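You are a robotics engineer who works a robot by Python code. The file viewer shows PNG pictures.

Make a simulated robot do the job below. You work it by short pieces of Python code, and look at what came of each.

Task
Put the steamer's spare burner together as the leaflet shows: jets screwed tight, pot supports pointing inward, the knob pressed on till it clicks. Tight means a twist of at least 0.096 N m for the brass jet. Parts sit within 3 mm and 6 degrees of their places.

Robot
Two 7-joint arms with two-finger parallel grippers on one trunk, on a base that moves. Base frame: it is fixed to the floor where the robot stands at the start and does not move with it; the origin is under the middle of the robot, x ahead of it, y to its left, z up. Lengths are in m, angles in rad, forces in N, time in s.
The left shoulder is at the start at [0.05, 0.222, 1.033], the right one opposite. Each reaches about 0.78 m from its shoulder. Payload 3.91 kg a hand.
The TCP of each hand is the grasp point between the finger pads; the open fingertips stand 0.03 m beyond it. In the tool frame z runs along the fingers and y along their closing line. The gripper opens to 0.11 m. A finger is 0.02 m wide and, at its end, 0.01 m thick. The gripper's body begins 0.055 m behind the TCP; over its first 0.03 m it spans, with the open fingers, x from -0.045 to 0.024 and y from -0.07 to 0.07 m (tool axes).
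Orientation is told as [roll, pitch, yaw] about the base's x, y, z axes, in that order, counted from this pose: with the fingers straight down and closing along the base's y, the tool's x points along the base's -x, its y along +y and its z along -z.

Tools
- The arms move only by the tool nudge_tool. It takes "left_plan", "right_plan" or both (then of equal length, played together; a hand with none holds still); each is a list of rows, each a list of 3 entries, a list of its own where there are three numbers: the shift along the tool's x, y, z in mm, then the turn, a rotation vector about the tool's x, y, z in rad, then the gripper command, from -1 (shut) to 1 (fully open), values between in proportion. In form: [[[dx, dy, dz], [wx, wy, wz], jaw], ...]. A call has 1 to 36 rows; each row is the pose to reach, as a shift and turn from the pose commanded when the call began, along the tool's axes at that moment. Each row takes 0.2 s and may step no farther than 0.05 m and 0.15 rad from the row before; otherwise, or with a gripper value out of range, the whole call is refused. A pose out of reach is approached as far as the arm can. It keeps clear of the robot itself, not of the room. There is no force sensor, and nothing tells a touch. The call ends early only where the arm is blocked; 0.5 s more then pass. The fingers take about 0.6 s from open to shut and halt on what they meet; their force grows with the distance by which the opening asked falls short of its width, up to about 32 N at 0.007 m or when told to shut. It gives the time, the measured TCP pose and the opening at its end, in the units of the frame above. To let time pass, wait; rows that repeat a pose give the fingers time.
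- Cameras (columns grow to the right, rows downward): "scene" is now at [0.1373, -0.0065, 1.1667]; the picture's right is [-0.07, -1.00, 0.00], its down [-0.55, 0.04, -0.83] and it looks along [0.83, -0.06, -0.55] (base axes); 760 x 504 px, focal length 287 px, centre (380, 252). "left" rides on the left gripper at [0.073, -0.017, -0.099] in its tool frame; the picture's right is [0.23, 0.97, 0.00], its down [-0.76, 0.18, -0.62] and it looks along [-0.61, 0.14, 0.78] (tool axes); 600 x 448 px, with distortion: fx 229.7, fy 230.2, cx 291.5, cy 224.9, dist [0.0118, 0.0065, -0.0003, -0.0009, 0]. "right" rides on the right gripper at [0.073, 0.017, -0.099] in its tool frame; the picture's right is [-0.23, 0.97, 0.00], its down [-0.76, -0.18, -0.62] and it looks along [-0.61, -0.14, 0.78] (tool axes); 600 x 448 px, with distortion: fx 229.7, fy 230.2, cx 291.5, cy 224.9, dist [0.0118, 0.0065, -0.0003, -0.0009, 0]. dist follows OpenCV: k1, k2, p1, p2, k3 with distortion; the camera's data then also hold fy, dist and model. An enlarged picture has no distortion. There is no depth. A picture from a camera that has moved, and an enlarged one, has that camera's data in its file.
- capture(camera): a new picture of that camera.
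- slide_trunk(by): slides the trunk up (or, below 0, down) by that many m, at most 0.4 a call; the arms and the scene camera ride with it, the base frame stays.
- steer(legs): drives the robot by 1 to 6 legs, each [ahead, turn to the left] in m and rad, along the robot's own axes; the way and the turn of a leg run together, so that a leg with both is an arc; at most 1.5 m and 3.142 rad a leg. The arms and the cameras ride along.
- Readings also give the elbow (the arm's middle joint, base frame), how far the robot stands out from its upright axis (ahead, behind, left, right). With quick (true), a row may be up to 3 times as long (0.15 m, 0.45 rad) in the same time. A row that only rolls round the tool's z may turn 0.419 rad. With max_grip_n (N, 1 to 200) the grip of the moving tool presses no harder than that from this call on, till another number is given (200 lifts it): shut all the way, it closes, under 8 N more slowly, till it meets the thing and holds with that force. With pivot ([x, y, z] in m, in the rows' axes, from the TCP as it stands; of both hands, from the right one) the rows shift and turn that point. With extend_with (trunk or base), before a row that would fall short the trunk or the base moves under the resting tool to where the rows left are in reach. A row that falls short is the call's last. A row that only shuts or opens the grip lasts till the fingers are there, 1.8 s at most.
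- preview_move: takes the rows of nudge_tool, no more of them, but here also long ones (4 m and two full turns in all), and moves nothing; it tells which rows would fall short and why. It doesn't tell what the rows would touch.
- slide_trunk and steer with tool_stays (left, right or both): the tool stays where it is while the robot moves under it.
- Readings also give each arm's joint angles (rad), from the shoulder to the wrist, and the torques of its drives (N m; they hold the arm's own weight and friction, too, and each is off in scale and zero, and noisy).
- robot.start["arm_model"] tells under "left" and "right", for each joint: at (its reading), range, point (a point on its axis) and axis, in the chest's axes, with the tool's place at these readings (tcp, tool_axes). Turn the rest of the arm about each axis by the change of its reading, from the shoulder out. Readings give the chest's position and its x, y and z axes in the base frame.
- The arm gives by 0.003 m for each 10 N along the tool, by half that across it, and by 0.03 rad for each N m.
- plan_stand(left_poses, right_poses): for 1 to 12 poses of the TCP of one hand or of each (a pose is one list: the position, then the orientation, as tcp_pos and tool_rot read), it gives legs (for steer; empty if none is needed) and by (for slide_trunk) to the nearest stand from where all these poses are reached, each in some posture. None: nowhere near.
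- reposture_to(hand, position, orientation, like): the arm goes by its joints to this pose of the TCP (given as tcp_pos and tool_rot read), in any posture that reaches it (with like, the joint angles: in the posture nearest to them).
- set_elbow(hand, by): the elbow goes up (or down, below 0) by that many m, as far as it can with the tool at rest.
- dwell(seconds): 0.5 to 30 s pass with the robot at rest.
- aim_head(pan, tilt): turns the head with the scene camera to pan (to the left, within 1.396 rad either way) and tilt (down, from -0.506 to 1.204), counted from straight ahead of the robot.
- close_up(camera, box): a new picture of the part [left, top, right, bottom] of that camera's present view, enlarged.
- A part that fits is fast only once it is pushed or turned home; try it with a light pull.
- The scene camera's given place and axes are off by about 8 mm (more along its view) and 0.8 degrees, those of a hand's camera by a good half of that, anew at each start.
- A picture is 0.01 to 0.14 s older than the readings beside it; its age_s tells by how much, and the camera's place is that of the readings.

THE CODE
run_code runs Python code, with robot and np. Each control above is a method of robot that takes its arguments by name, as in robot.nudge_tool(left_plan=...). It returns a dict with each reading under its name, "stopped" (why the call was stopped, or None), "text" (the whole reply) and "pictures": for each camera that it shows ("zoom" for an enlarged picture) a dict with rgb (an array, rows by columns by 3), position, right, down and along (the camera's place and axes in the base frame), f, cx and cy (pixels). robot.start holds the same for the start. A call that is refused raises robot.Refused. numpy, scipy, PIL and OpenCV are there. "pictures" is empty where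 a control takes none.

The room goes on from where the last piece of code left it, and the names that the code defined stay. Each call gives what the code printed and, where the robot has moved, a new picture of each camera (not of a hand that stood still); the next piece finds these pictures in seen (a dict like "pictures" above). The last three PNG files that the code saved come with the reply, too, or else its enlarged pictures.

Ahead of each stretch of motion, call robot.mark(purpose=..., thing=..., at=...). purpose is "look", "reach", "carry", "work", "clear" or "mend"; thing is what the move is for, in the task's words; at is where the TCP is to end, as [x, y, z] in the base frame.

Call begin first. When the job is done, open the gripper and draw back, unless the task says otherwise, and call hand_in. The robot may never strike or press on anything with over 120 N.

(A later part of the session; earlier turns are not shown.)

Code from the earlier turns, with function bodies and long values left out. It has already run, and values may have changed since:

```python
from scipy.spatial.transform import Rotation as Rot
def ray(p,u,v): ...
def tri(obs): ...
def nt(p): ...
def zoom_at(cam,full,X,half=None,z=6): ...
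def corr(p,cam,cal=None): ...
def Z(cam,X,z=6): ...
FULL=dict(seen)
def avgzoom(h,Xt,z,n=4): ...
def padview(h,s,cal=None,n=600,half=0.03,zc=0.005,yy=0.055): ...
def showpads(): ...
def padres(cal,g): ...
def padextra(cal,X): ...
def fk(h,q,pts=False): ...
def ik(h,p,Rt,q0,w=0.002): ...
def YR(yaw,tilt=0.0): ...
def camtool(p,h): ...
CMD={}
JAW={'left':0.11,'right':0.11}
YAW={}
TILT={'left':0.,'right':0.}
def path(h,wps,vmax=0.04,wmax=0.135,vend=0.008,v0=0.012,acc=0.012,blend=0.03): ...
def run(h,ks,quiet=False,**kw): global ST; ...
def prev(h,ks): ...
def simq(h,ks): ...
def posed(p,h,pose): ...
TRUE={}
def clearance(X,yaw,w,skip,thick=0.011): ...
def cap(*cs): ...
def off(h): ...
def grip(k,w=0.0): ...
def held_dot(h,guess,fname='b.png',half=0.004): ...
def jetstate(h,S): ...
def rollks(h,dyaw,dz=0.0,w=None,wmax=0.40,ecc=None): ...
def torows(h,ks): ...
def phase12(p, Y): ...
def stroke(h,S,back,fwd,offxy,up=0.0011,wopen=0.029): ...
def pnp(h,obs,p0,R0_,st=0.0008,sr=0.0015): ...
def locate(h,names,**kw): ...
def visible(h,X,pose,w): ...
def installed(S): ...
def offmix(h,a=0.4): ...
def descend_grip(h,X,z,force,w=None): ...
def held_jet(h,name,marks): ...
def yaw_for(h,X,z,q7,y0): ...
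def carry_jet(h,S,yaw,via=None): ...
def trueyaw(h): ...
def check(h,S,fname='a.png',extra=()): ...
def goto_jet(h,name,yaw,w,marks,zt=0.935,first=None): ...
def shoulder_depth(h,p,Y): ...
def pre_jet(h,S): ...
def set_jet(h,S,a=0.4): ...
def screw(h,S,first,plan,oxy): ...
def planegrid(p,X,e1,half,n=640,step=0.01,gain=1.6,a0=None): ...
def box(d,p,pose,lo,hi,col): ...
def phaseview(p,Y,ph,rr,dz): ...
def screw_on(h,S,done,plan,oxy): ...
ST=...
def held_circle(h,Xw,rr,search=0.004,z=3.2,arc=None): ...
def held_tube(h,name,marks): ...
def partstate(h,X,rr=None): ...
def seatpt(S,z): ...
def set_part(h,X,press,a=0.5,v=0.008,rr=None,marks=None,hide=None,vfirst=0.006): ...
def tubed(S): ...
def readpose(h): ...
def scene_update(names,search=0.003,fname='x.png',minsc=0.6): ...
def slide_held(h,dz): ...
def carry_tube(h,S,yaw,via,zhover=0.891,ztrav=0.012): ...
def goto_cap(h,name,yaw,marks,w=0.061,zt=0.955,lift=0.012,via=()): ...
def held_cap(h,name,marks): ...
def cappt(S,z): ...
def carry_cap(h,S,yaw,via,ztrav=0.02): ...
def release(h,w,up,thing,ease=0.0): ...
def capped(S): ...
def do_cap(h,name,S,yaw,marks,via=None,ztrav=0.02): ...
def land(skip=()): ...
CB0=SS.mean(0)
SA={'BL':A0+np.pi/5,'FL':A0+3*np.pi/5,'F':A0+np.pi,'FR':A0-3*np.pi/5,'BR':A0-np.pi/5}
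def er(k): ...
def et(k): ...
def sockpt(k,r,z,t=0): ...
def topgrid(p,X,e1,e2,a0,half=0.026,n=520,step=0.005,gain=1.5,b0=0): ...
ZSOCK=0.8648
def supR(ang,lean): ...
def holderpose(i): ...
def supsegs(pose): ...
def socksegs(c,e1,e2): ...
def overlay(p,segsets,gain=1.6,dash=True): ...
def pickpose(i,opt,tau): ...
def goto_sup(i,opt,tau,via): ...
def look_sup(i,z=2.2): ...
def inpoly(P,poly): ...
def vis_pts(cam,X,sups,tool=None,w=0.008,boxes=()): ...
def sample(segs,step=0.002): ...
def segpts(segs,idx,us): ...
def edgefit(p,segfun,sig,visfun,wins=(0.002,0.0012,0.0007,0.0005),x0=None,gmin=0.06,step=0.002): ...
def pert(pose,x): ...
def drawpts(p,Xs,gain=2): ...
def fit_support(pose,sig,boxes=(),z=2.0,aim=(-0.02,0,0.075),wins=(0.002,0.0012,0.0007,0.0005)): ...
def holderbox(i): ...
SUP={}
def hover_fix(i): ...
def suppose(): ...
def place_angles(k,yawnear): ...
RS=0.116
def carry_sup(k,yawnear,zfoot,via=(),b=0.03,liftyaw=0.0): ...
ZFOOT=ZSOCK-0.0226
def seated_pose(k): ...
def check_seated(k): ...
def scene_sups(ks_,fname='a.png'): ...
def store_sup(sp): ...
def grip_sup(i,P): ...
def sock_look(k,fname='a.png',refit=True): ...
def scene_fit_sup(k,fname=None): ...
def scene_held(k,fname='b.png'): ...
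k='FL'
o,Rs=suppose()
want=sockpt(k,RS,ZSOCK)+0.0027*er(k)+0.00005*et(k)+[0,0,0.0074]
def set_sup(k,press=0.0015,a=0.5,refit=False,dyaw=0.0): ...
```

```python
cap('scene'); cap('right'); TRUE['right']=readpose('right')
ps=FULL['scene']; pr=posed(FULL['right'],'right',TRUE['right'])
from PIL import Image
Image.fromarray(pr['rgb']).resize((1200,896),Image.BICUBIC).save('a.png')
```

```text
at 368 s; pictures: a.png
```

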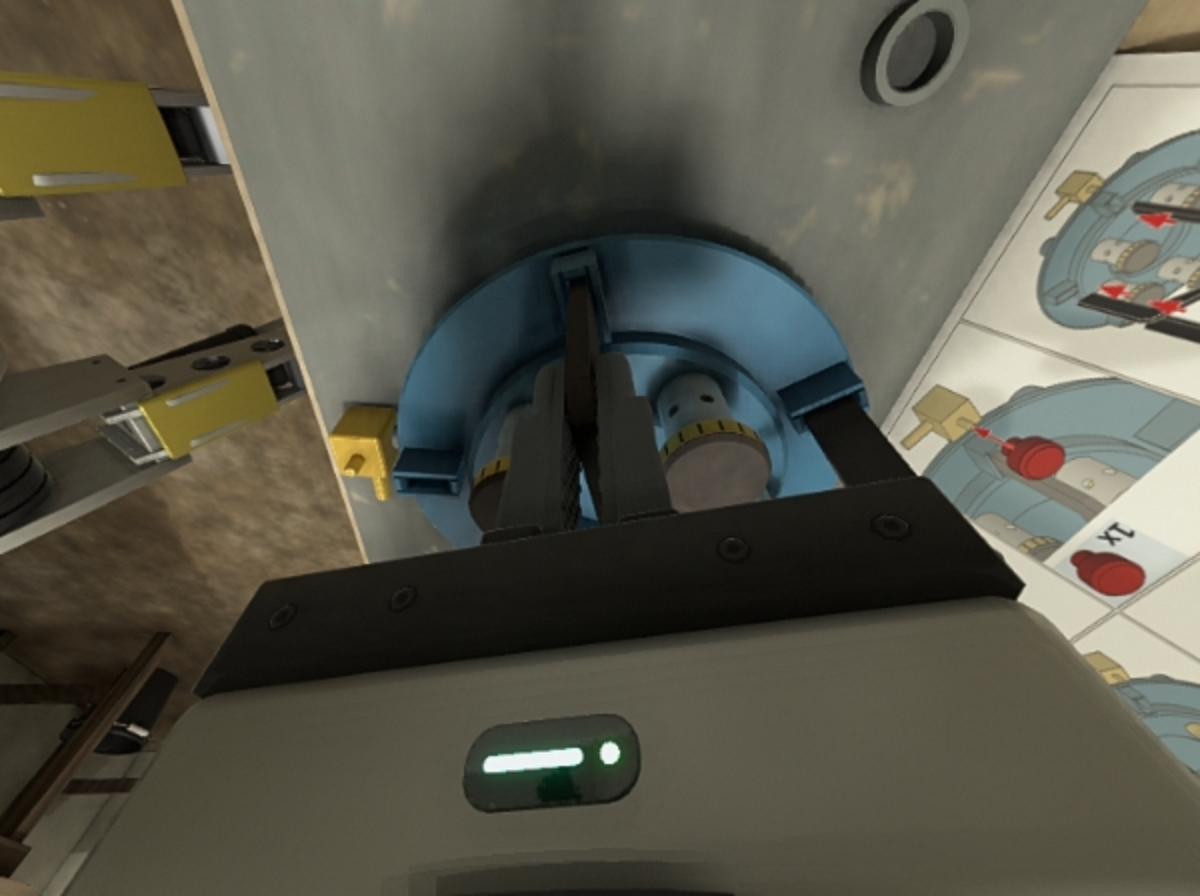

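```python
ps=corr(FULL['scene'],'scene')
pts=[]
for a,b in [((376,137.5),(556,286.5)),((360.5,162),(518.5,228.5)),((291,194),(558,27.5))]:
    X,e=tri([(ps,*a),(pr,*b)]); print(np.round(nt(X),4),e); pts.append(nt(X))
print('burner',nt(np.array([*CB0[:2],0])), 'BR',nt(sockpt('BR',RS,0)))
sl=(pts[0][0]-pts[2][0])/(pts[0][2]-pts[2][2]); print('slope',sl)
for u,v in [(276,42),(490,38),(477,192)]:
    o,d=ray(ps,u,v); o=nt(o); d=nt(d); s=(pts[2][0]+sl*(o[2]-pts[2][2])-o[0])/(d[0]-sl*d[2]); print(np.round(o+s*d,3))
Rt=YR(-3.575,0); p=sockpt('BR',RS,0.952)
for q in ([0.073,0.017,-0.099],[0.1,0.04,-0.11],[0.1,-0.01,-0.11],[0.024,0.07,-0.055],[0.024,-0.07,-0.055]): print(np.round(nt(p+Rt@q),3))
```

```text
[ 0.8878 -0.199   0.9128] [np.float64(1.1), np.float64(1.1)]
[ 0.8619 -0.1633  0.8681] [np.float64(0.1), np.float64(0.1)]
[ 0.8101 -0.0055  0.8224] [np.float64(0.6), np.float64(0.6)]
burner [ 0.6491 -0.214   0.    ] BR [ 0.7429 -0.2822  0.    ]
slope 0.8585109456696121
[1.012 0.007 1.057]
[ 1.011 -0.435  1.056]
[ 0.81  -0.423  0.822]
[ 0.792 -0.339  1.051]
[ 0.8   -0.373  1.062]
[ 0.83  -0.333  1.062]
[ 0.721 -0.353  1.007]
[ 0.803 -0.24   1.007]
at 368 s; pictures: none, as the robot has not moved
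```

```python
release('right',0.024,0.052,'pot support',ease=0.001)
p0=CMD['right'][0]
P3,_,_=pickpose(3,'B',0.0)
mid=p0+(P3-p0)*0.72; mid[2]=1.008
P=goto_sup(3,'B',0.0,[dict(p=p0+[0.01,-0.022,0.005],b=0.01),dict(p=mid,yaw=YAW['right']+0.75*(-2.947-YAW['right']),tilt=0.045,b=0.04)])
cap('right'); TRUE['right']=readpose('right'); hover_fix(3)
scene_fit_sup('FL','a.png');scene_fit_sup('FR');
```

```text
18 every row is in reach [ 1.6924  0.8765 -1.6804  1.109  -1.5088  1.5298  0.2341]
t=373.5 rows=18 cmd=[ 0.8309 -0.454   0.9639 -2.947   0.063   0.026 ] err mm=[1.8 0.7 1.1] mrad=[-2.  3. -0.] w=0.0258
   q=[1.691, 0.866, -1.695, 1.096, -1.504, 1.518, 0.232] tau=[13.21, -0.96, 5.67, 0.3, 0.07, -0.16, 0.01]
support fit (u,v,w mm; mrad) [ 0.42 -1.39 -0.64  3.94  0.36  0.73] sd [0.48 0.09 0.6  1.85 2.89 1.97] {'n': 250, 'N': 250, 'med': 0.07}
offset [1.95 1.54 2.08]
FL support fit [-1.39  0.16  0.66 -1.73 -6.65 -1.95] sd [0.1  0.46 0.41 4.71 2.32 4.65] {'n': 234, 'N': 239, 'med': 0.08}
socket [-0.17  0.06  0.19] [0.09 0.42 0.48] 122 122
FR support fit [-1.56 -0.24  0.84  1.72 -7.24  5.4 ] sd [0.09 0.45 0.41 4.72 2.32 4.53] {'n': 258, 'N': 259, 'med': 0.1}
socket [-0.26 -0.08  0.18] [0.09 0.42 0.49] 120 120
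at 374 s; pictures: scene, right, x.png, a.png
```

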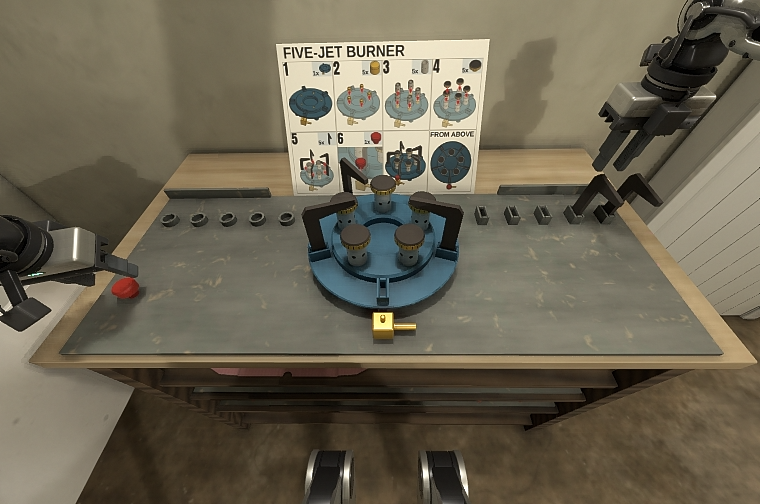

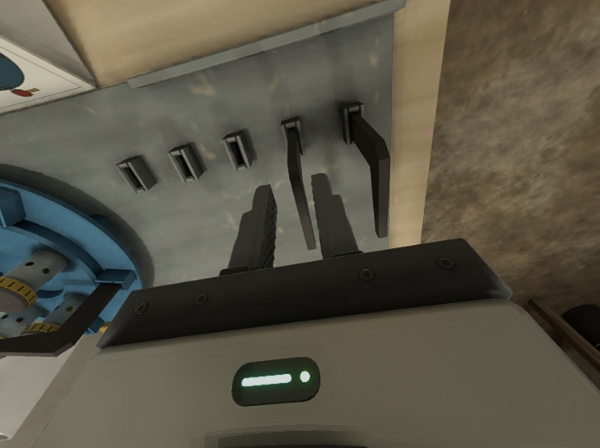

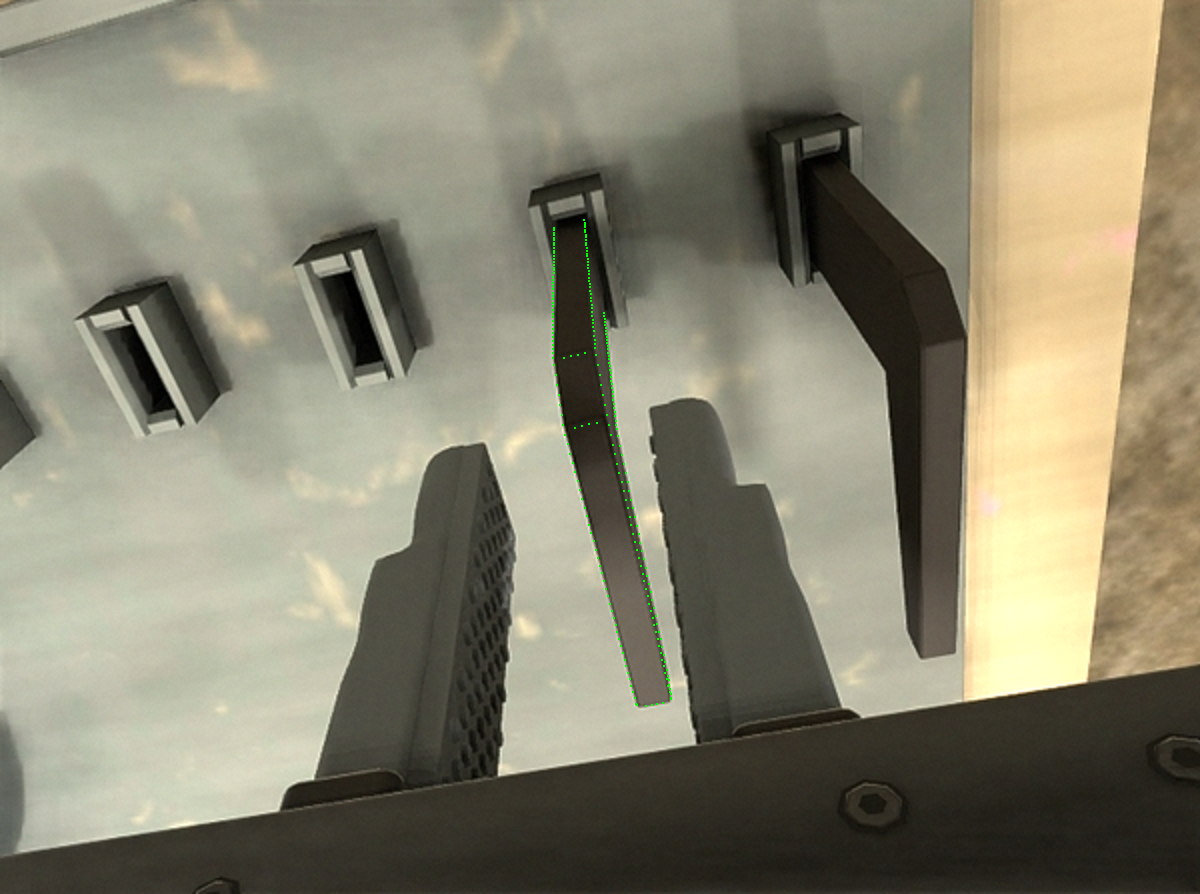

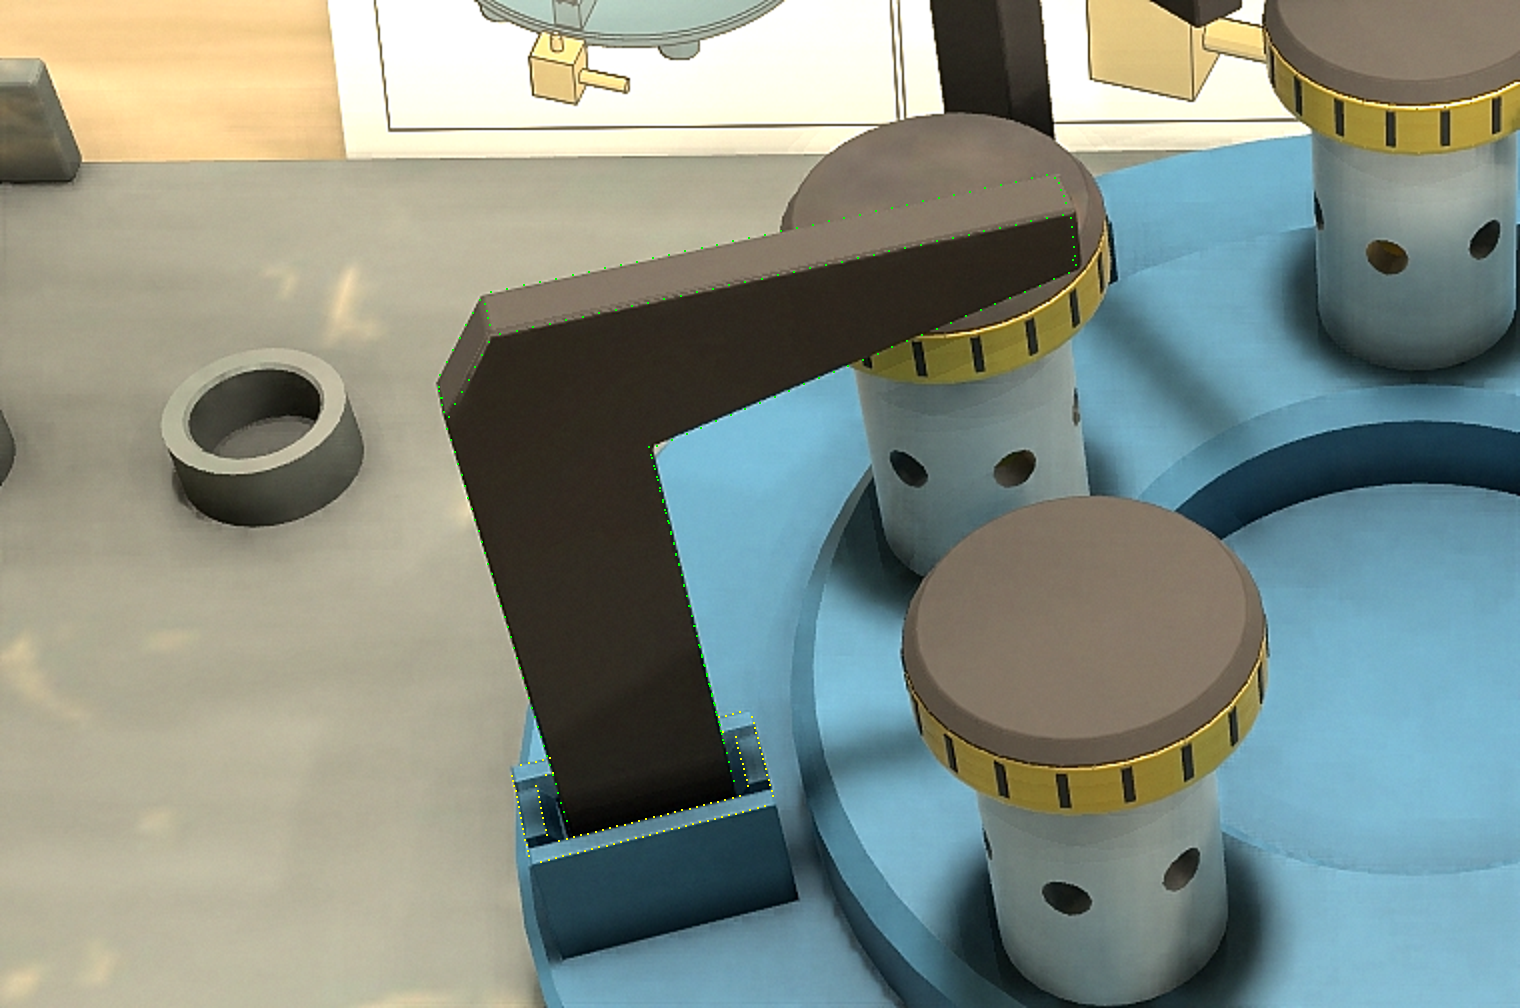

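```python
grip_sup(3,P)
print(SUP)
```

```text
t=375.2 rows=5 cmd=[ 0.8305 -0.4549  0.9181 -2.947   0.063   0.    ] err mm=[-1.4 -0.4  0.1] mrad=[-2.  3.  1.] w=0.0078
   q=[1.621, 0.88, -1.744, 1.115, -1.497, 1.407, 0.234] tau=[13.66, -0.29, 5.78, -0.47, -0.06, -0.11, 0.01]
foot in tool [  3.82   0.1  109.66] w [-0.0021  0.     -1.    ]
support fit (u,v,w mm; mrad) [ 0.8   0.02 -0.78  0.05 -0.07  0.01] sd [0.36 0.08 0.59 0.49 1.95 0.5 ] {'n': 129, 'N': 130, 'med': 0.1}
foot in tool [  4.62   0.1  110.44] w [-0.0022  0.     -1.    ]
{'o': array([0.0046, 0.0001, 0.1104]), 'R': array([[ 1.    ,  0.    , -0.0022],
       [ 0.    , -1.    ,  0.    ],
       [-0.0022,  0.    , -1.    ]])}
at 375 s; pictures: scene, right, a.png
```

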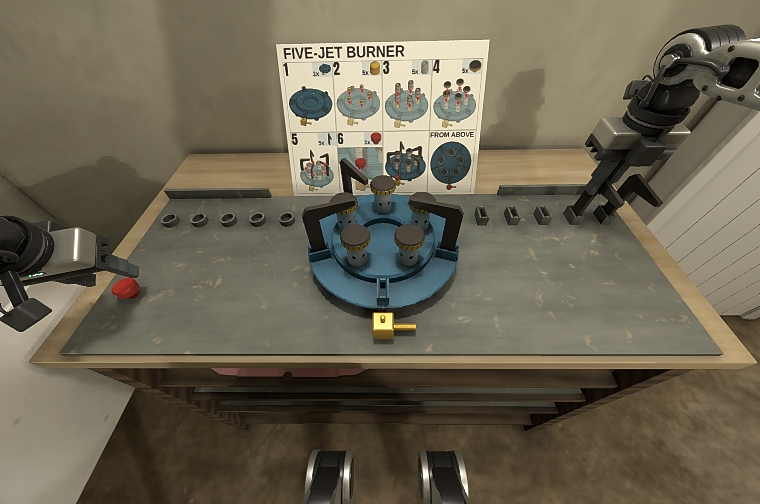

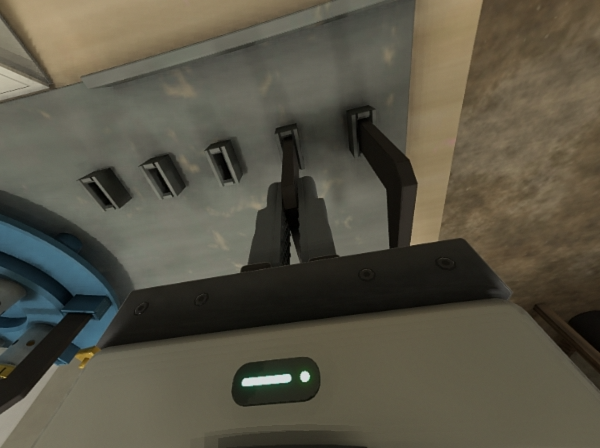

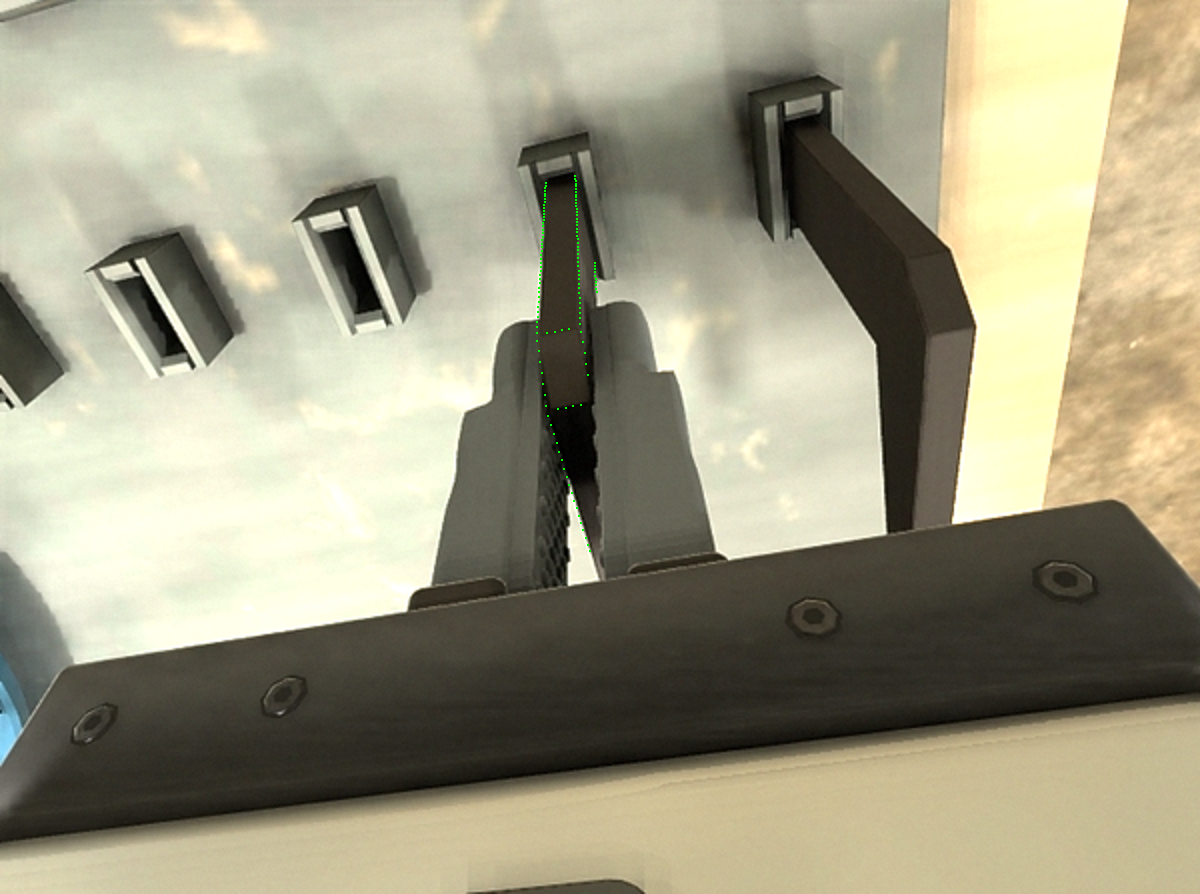

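```python
SUP['o']=SUP['o']+[0.0009,0.00005,-0.0009]
carry_sup('BR',-3.575,0.905,b=0.03)
sock_look('BR',refit=False)
scene_held('BR')
```

```text
yaw,tilt -3.575319808113469 -0.0021747395500952746
[[0.739, -0.607, 0.819, -2.947], [0.739, -0.607, 0.83, -2.947], [0.739, -0.607, 0.842, -2.947], [0.739, -0.607, 0.863, -2.947], [0.739, -0.603, 0.893, -2.955], [0.74, -0.57, 0.905, -3.02], [0.74, -0.533, 0.905, -3.092], [0.74, -0.495, 0.905, -3.164], [0.741, -0.458, 0.905, -3.237], [0.741, -0.42, 0.905, -3.309], [0.741, -0.383, 0.905, -3.382], [0.742, -0.345, 0.905, -3.454], [0.742, -0.308, 0.905, -3.524], [0.742, -0.283, 0.897, -3.572], [0.742, -0.281, 0.88, -3.575], [0.742, -0.281, 0.872, -3.575]]
16 every row is in reach [ 1.7097  0.1661 -1.6696  0.9454 -1.4135  1.5903  1.4074]
t=379.0 rows=16 cmd=[ 0.7779 -0.1301  0.9811 -3.5753 -0.0022  0.    ] err mm=[-1.1 -0.9 -0.7] mrad=[ 3.  1. -4.] w=0.0078
   q=[1.716, 0.171, -1.7, 0.96, -1.391, 1.567, 1.414] tau=[17.53, 0.5, 5.59, -0.62, 0.12, 0.07, -0.01]
socket seen at (r,t) [ 0.2  -0.26] sd [0.12 0.09] 113 121 0.1
foot - socket top (r,t,z mm) [-1.44 -0.25  6.8 ] attitude mrad [ 1.3  1.3 -1.9] offset [-0.54 -0.59  0.1 ]
scene: socket [-0.17  0.47] sup [-0.71  0.17 -0.3   0.09 -6.15  0.02] 185 216 foot-socket [-1.39 -0.54  6.5 ] att [ 1.3 -4.9 -1.9]
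at 379 s; pictures: scene, right, a.png, b.png
```

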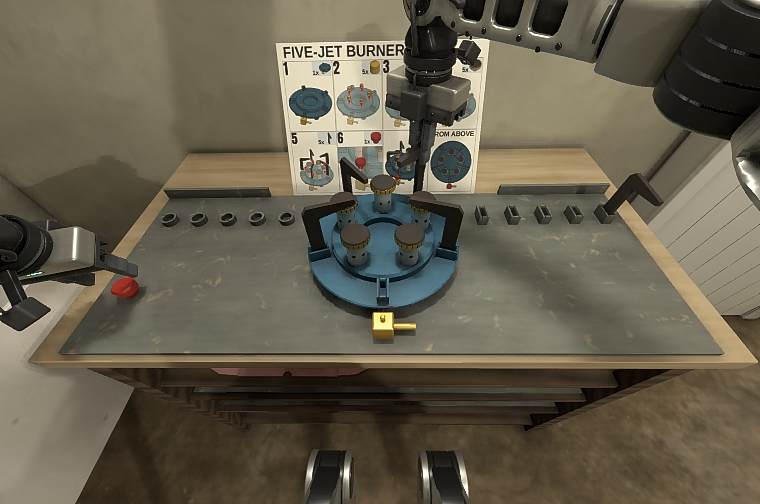

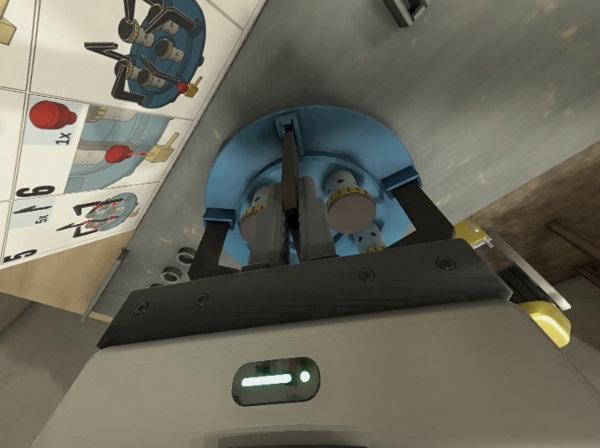

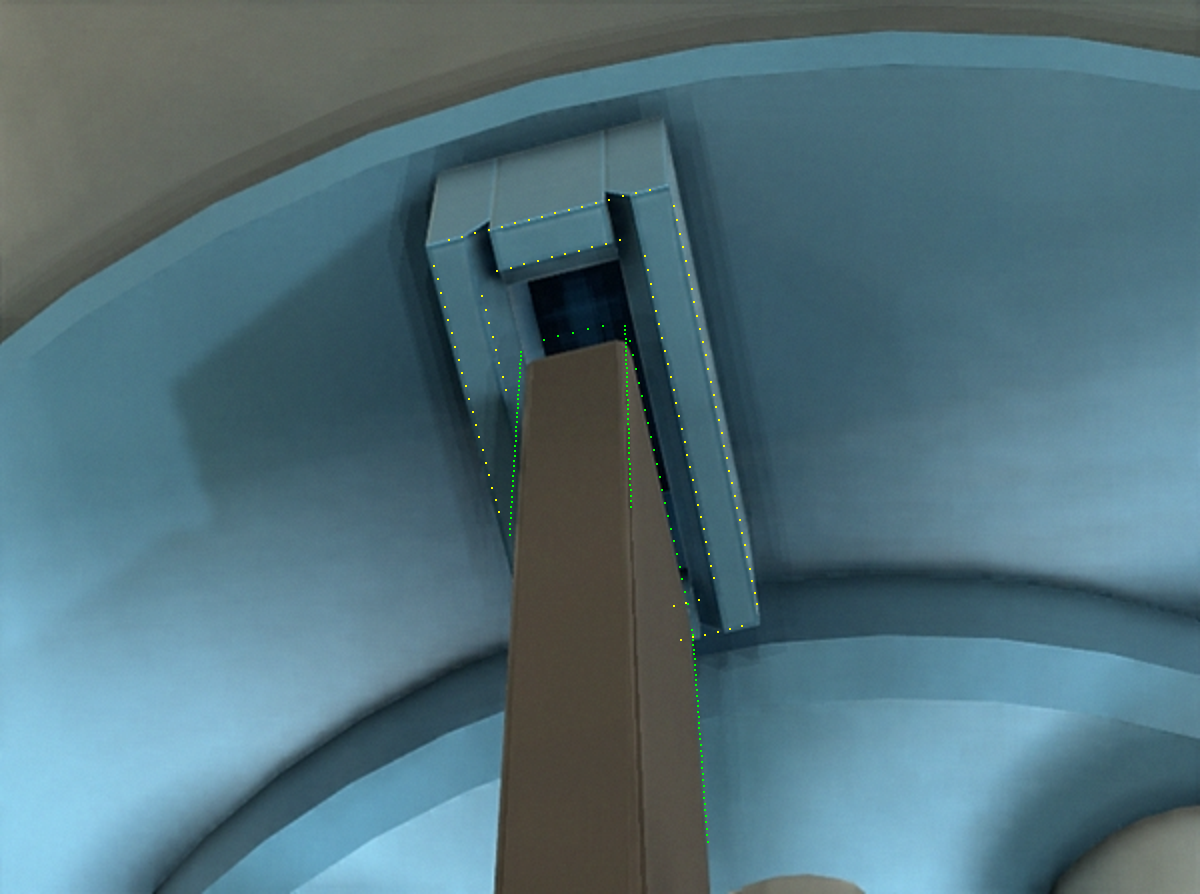

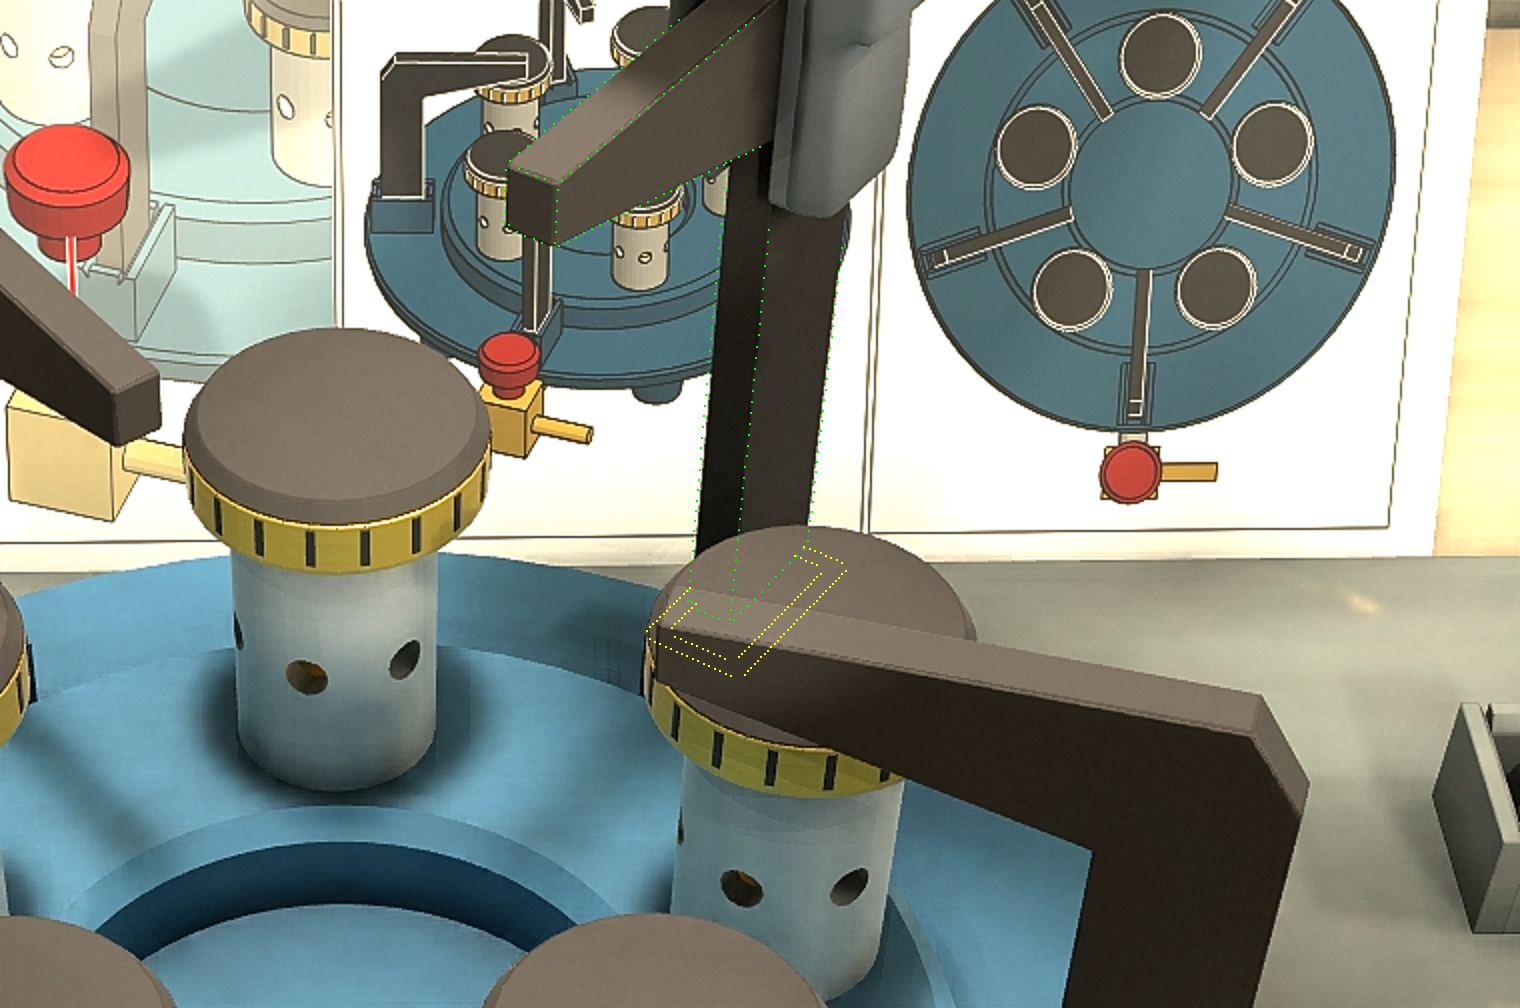

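```python
set_sup('BR',press=0.001,a=0.6)
scene_held('BR')
```

```text
t=380.7 rows=7 cmd=[ 0.7788 -0.1304  0.9506 -3.5753 -0.0022  0.    ] err mm=[-0.   1.5  1.9] mrad=[ 1.  2. -4.] w=0.0078
   q=[1.667, 0.166, -1.717, 0.948, -1.414, 1.522, 1.407] tau=[15.71, 0.03, 4.84, -0.88, -0.18, -0.23, -0.01]
socket seen at (r,t) [-0.8   0.58] sd [0.11 0.07] 114 115 0.04
foot - socket top (r,t,z mm) [  1.14   0.51 -21.37] attitude mrad [-0.7  1.3 -3.1] offset [ 1.34 -0.49  2.42]
scene: socket [-0.2  0.3] sup [-0.6   0.15 -0.19  0.04 -3.3  -0.25] 163 184 foot-socket [  1.06   0.36 -21.56] att [-0.6 -2.  -3.3]
at 381 s; pictures: scene, right, a.png, b.png
```

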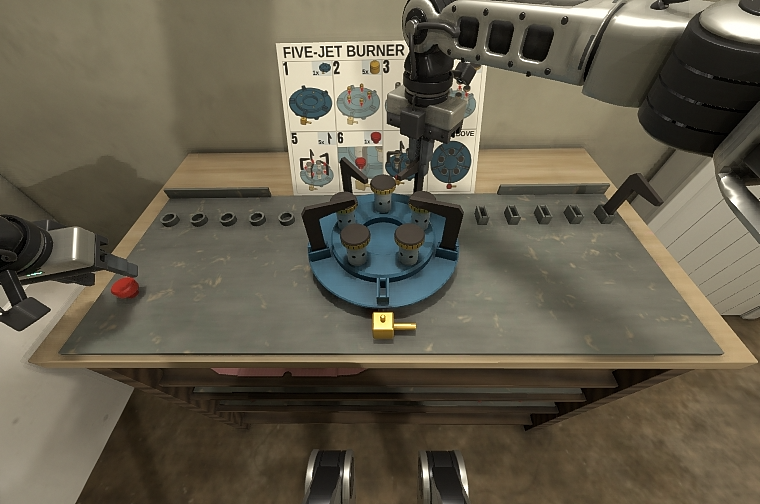

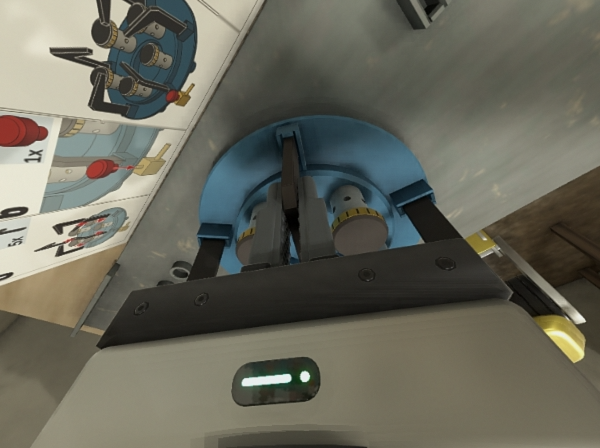

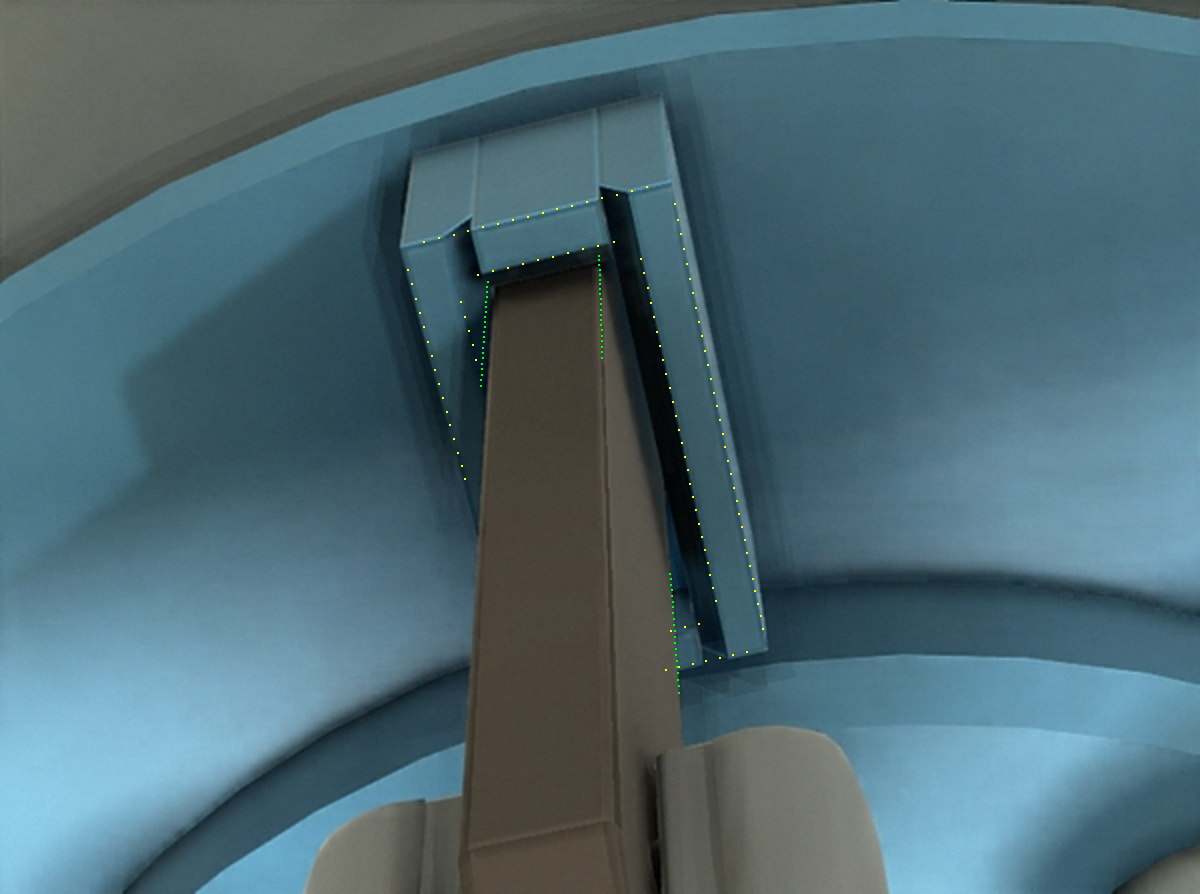

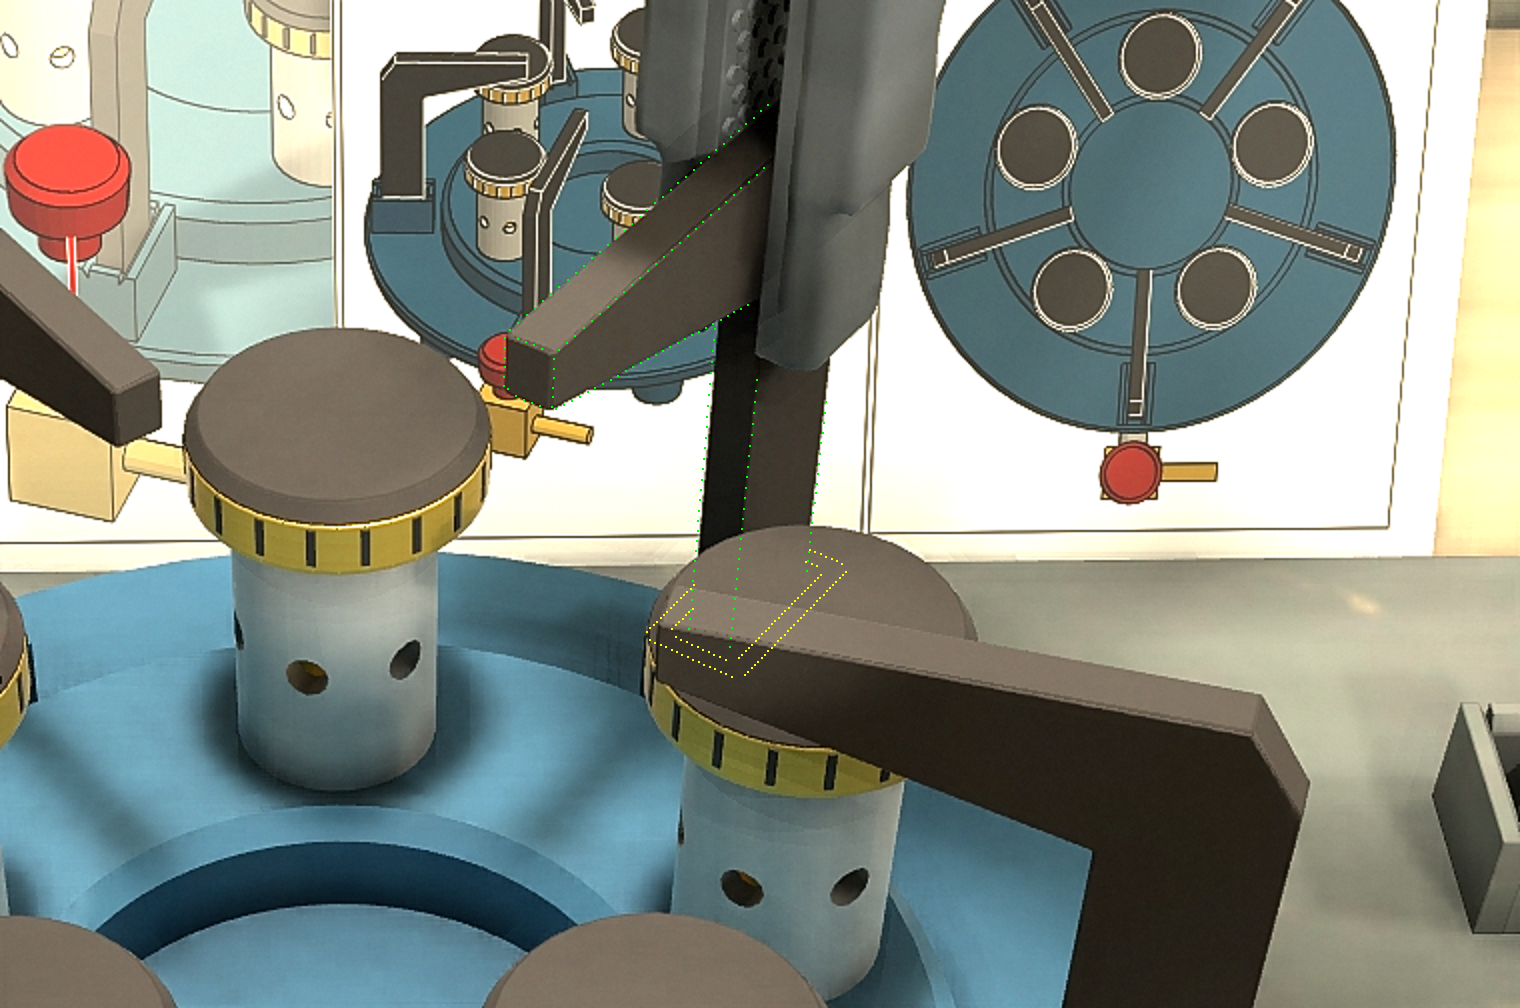

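```python
def hand_fit_sup(k,h='right',fname=None,aim=(0,0,0.04),z=4,x0=None,others=()):
    pose=seated_pose(k); c=sockpt(k,RS,ZSOCK); full=posed(FULL[h],h,TRUE[h])
    p=posed(zoom_at(h,full,pose[0]+pose[1]@aim,z=z),h,TRUE[h]); w=ST[h+'_gripper_width']+0.001
    x2,sd2,info2=edgefit(p,lambda x:socksegs(c+x[0]*er(k)+x[1]*et(k)+[0,0,x[2]],er(k),et(k)),np.array([.001,.001,.001]),lambda X:vis_pts(p['position'],X,[pose,*others],TRUE[h],w),wins=(0.0015,0.001,0.0006),step=0.001)
    d=x2[0]*er(k)+x2[1]*et(k)+[0,0,x2[2]]; pose=(pose[0]+d,pose[1]); c=c+d
    x,sd,info=edgefit(p,lambda x:supsegs(pert(pose,x)),np.array([.004,.0003,.001,.002,.04,.005]),lambda X:vis_pts(p['position'],X,[pose,*others],TRUE[h],w,boxes=[(c,er(k),et(k),(0.0174,0.0094,0.03))]),wins=(0.004,0.002,0.0012,0.0008),x0=x0)
    sp=pert(pose,x)
    print(k,'socket',np.round(x2*1000,2),'support fit',np.round(x*1000,2),'sd',np.round(sd*1000,2),info['n'],info['N'],'foot r',round((sp[0]-c)@er(k)*1000,2))
    im=drawpts(p,[(info['X'],(0,255,0)),(info2['X'],(255,255,0))],gain=1.8)
    if fname: im.save(fname)
    return sp
hand_fit_sup('BL',fname='a.png'); hand_fit_sup('FR',fname='b.png');
```

```text
BL socket [ 0.31 -0.27  0.31] support fit [ -3.06   0.07  -0.04   0.14 -32.78  -0.07] sd [0.37 0.29 1.   2.   6.85 4.95] 67 67 foot r 0.09
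FR socket [-0.43  0.11  0.55] support fit [ -1.55  -0.04  -0.02  -0.09 -13.86   0.19] sd [0.32 0.29 1.   1.99 5.91 4.98] 50 67 foot r -0.22
at 381 s; pictures: a.png, b.png
```

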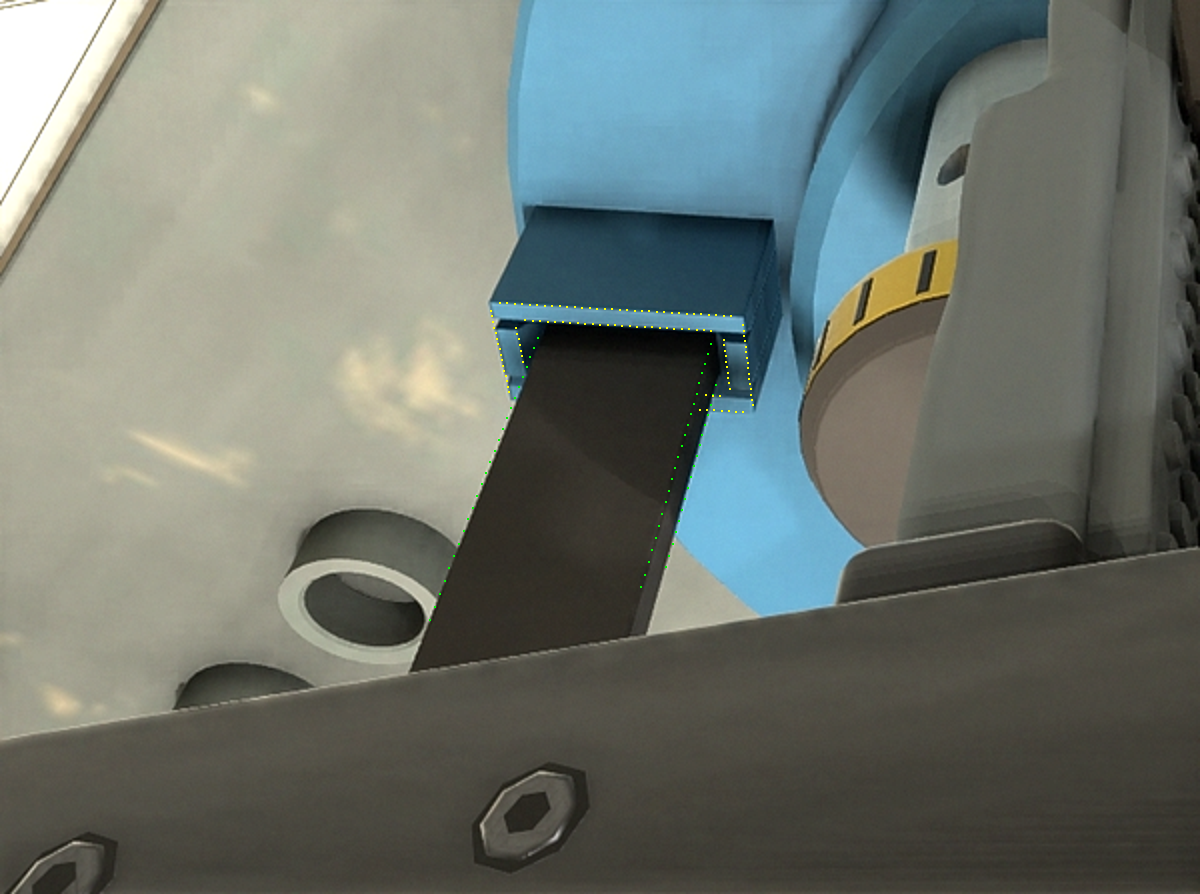

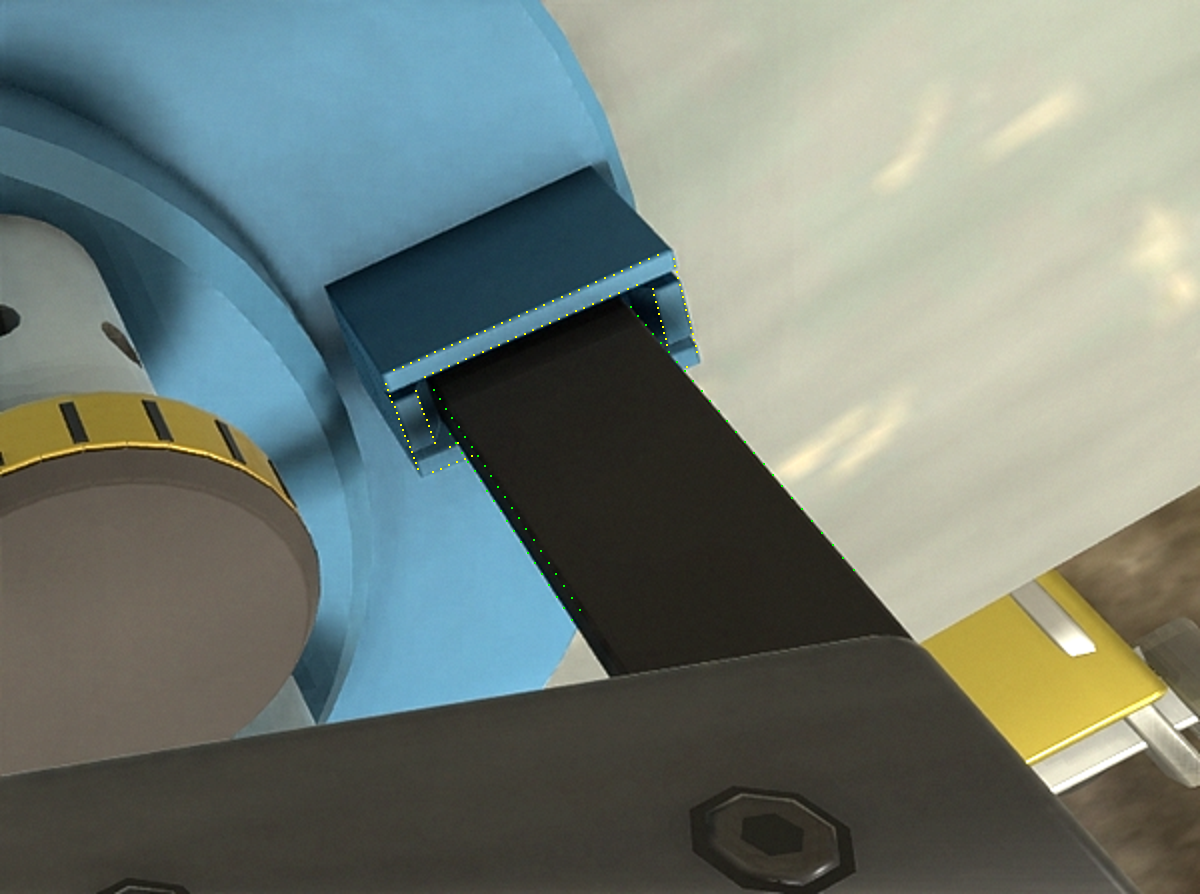

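```python
h='right';k='BR'
tgt=CMD[h][0]-0.0017*er(k)+[0,0,0.0005]
robot.mark(purpose='work',thing='pot support',at=list(tgt))
run(h,[np.array([*tgt,YAW[h],TILT[h],JAW[h]])])
sock_look(k,refit=False)
```

```text
t=381.0 rows=1 cmd=[ 0.7773 -0.1297  0.9511 -3.5753 -0.0022  0.    ] err mm=[1.5 0.9 1.4] mrad=[ 1.  2. -4.] w=0.0078
   q=[1.667, 0.166, -1.717, 0.949, -1.414, 1.522, 1.408] tau=[16.55, 0.36, 4.92, -0.21, -0.1, -0.24, 0.08]
socket seen at (r,t) [-0.89  0.65] sd [0.11 0.07] 113 114 0.03
foot - socket top (r,t,z mm) [  1.2    0.51 -21.38] attitude mrad [-0.7  1.1 -3.1] offset [ 2.91 -1.22  1.9 ]
at 381 s; pictures: scene, a.png
```

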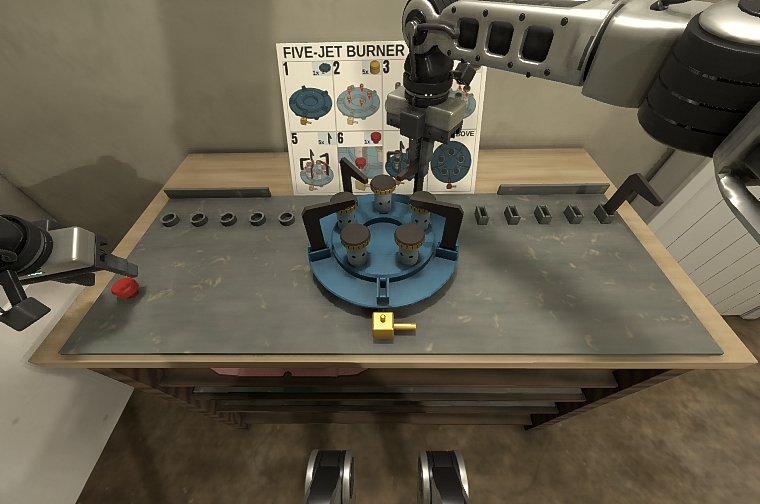

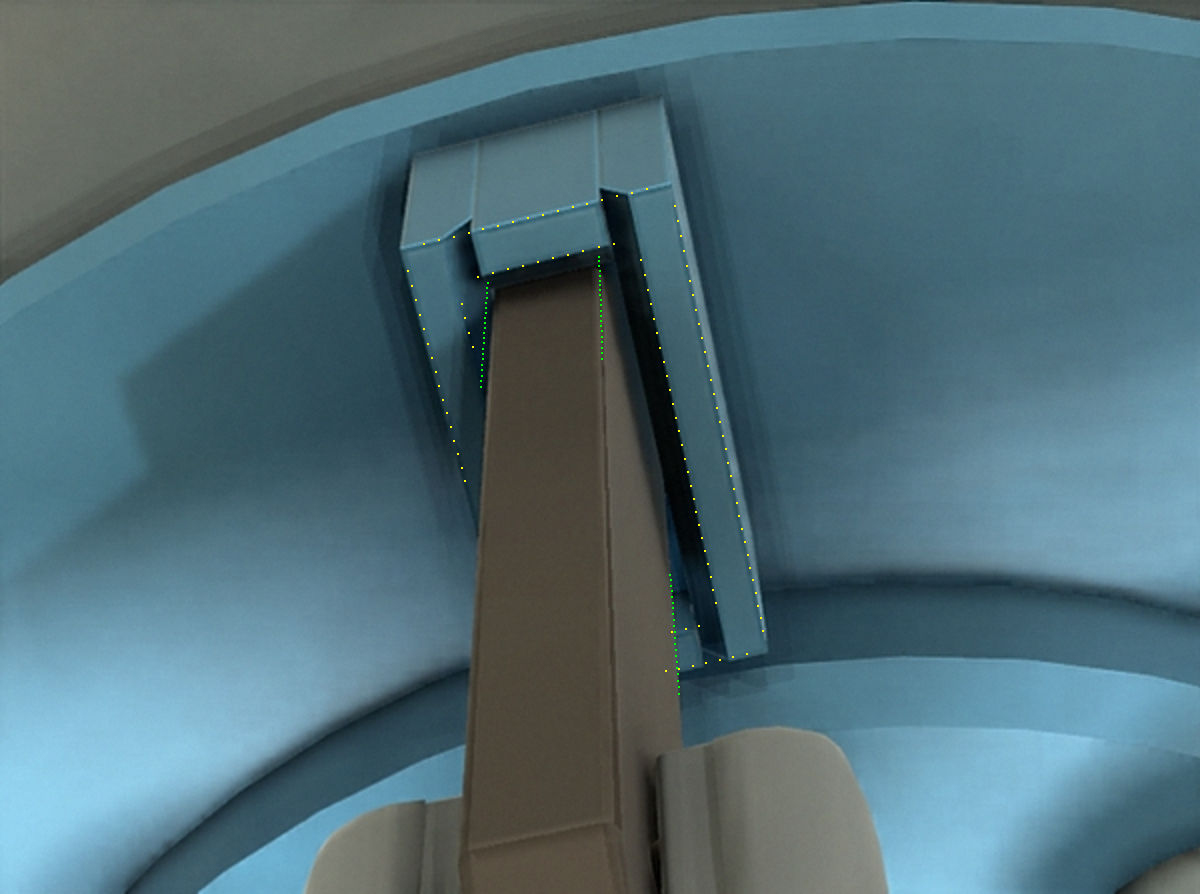

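```python
tgt=CMD[h][0]-0.0018*er(k)+[0,0,0.0006]
run(h,[np.array([*tgt,YAW[h],TILT[h],JAW[h]])])
sock_look(k,refit=False)
```

```text
t=381.6 rows=1 cmd=[ 0.7756 -0.1289  0.9517 -3.5753 -0.0022  0.    ] err mm=[ 2.  -0.5  1.3] mrad=[ 0. -5. -4.] w=0.0078
   q=[1.67, 0.171, -1.719, 0.969, -1.419, 1.517, 1.422] tau=[15.79, -1.67, 5.2, 0.06, 0.58, 0.1, 0.08]
socket seen at (r,t) [-0.17 -0.04] sd [0.11 0.07] 122 122 0.03
foot - socket top (r,t,z mm) [  0.14   0.42 -22.  ] attitude mrad [ 0.8 -4.8 -3.8] offset [ 2.89 -1.48  0.65]
at 382 s; pictures: scene, a.png
```

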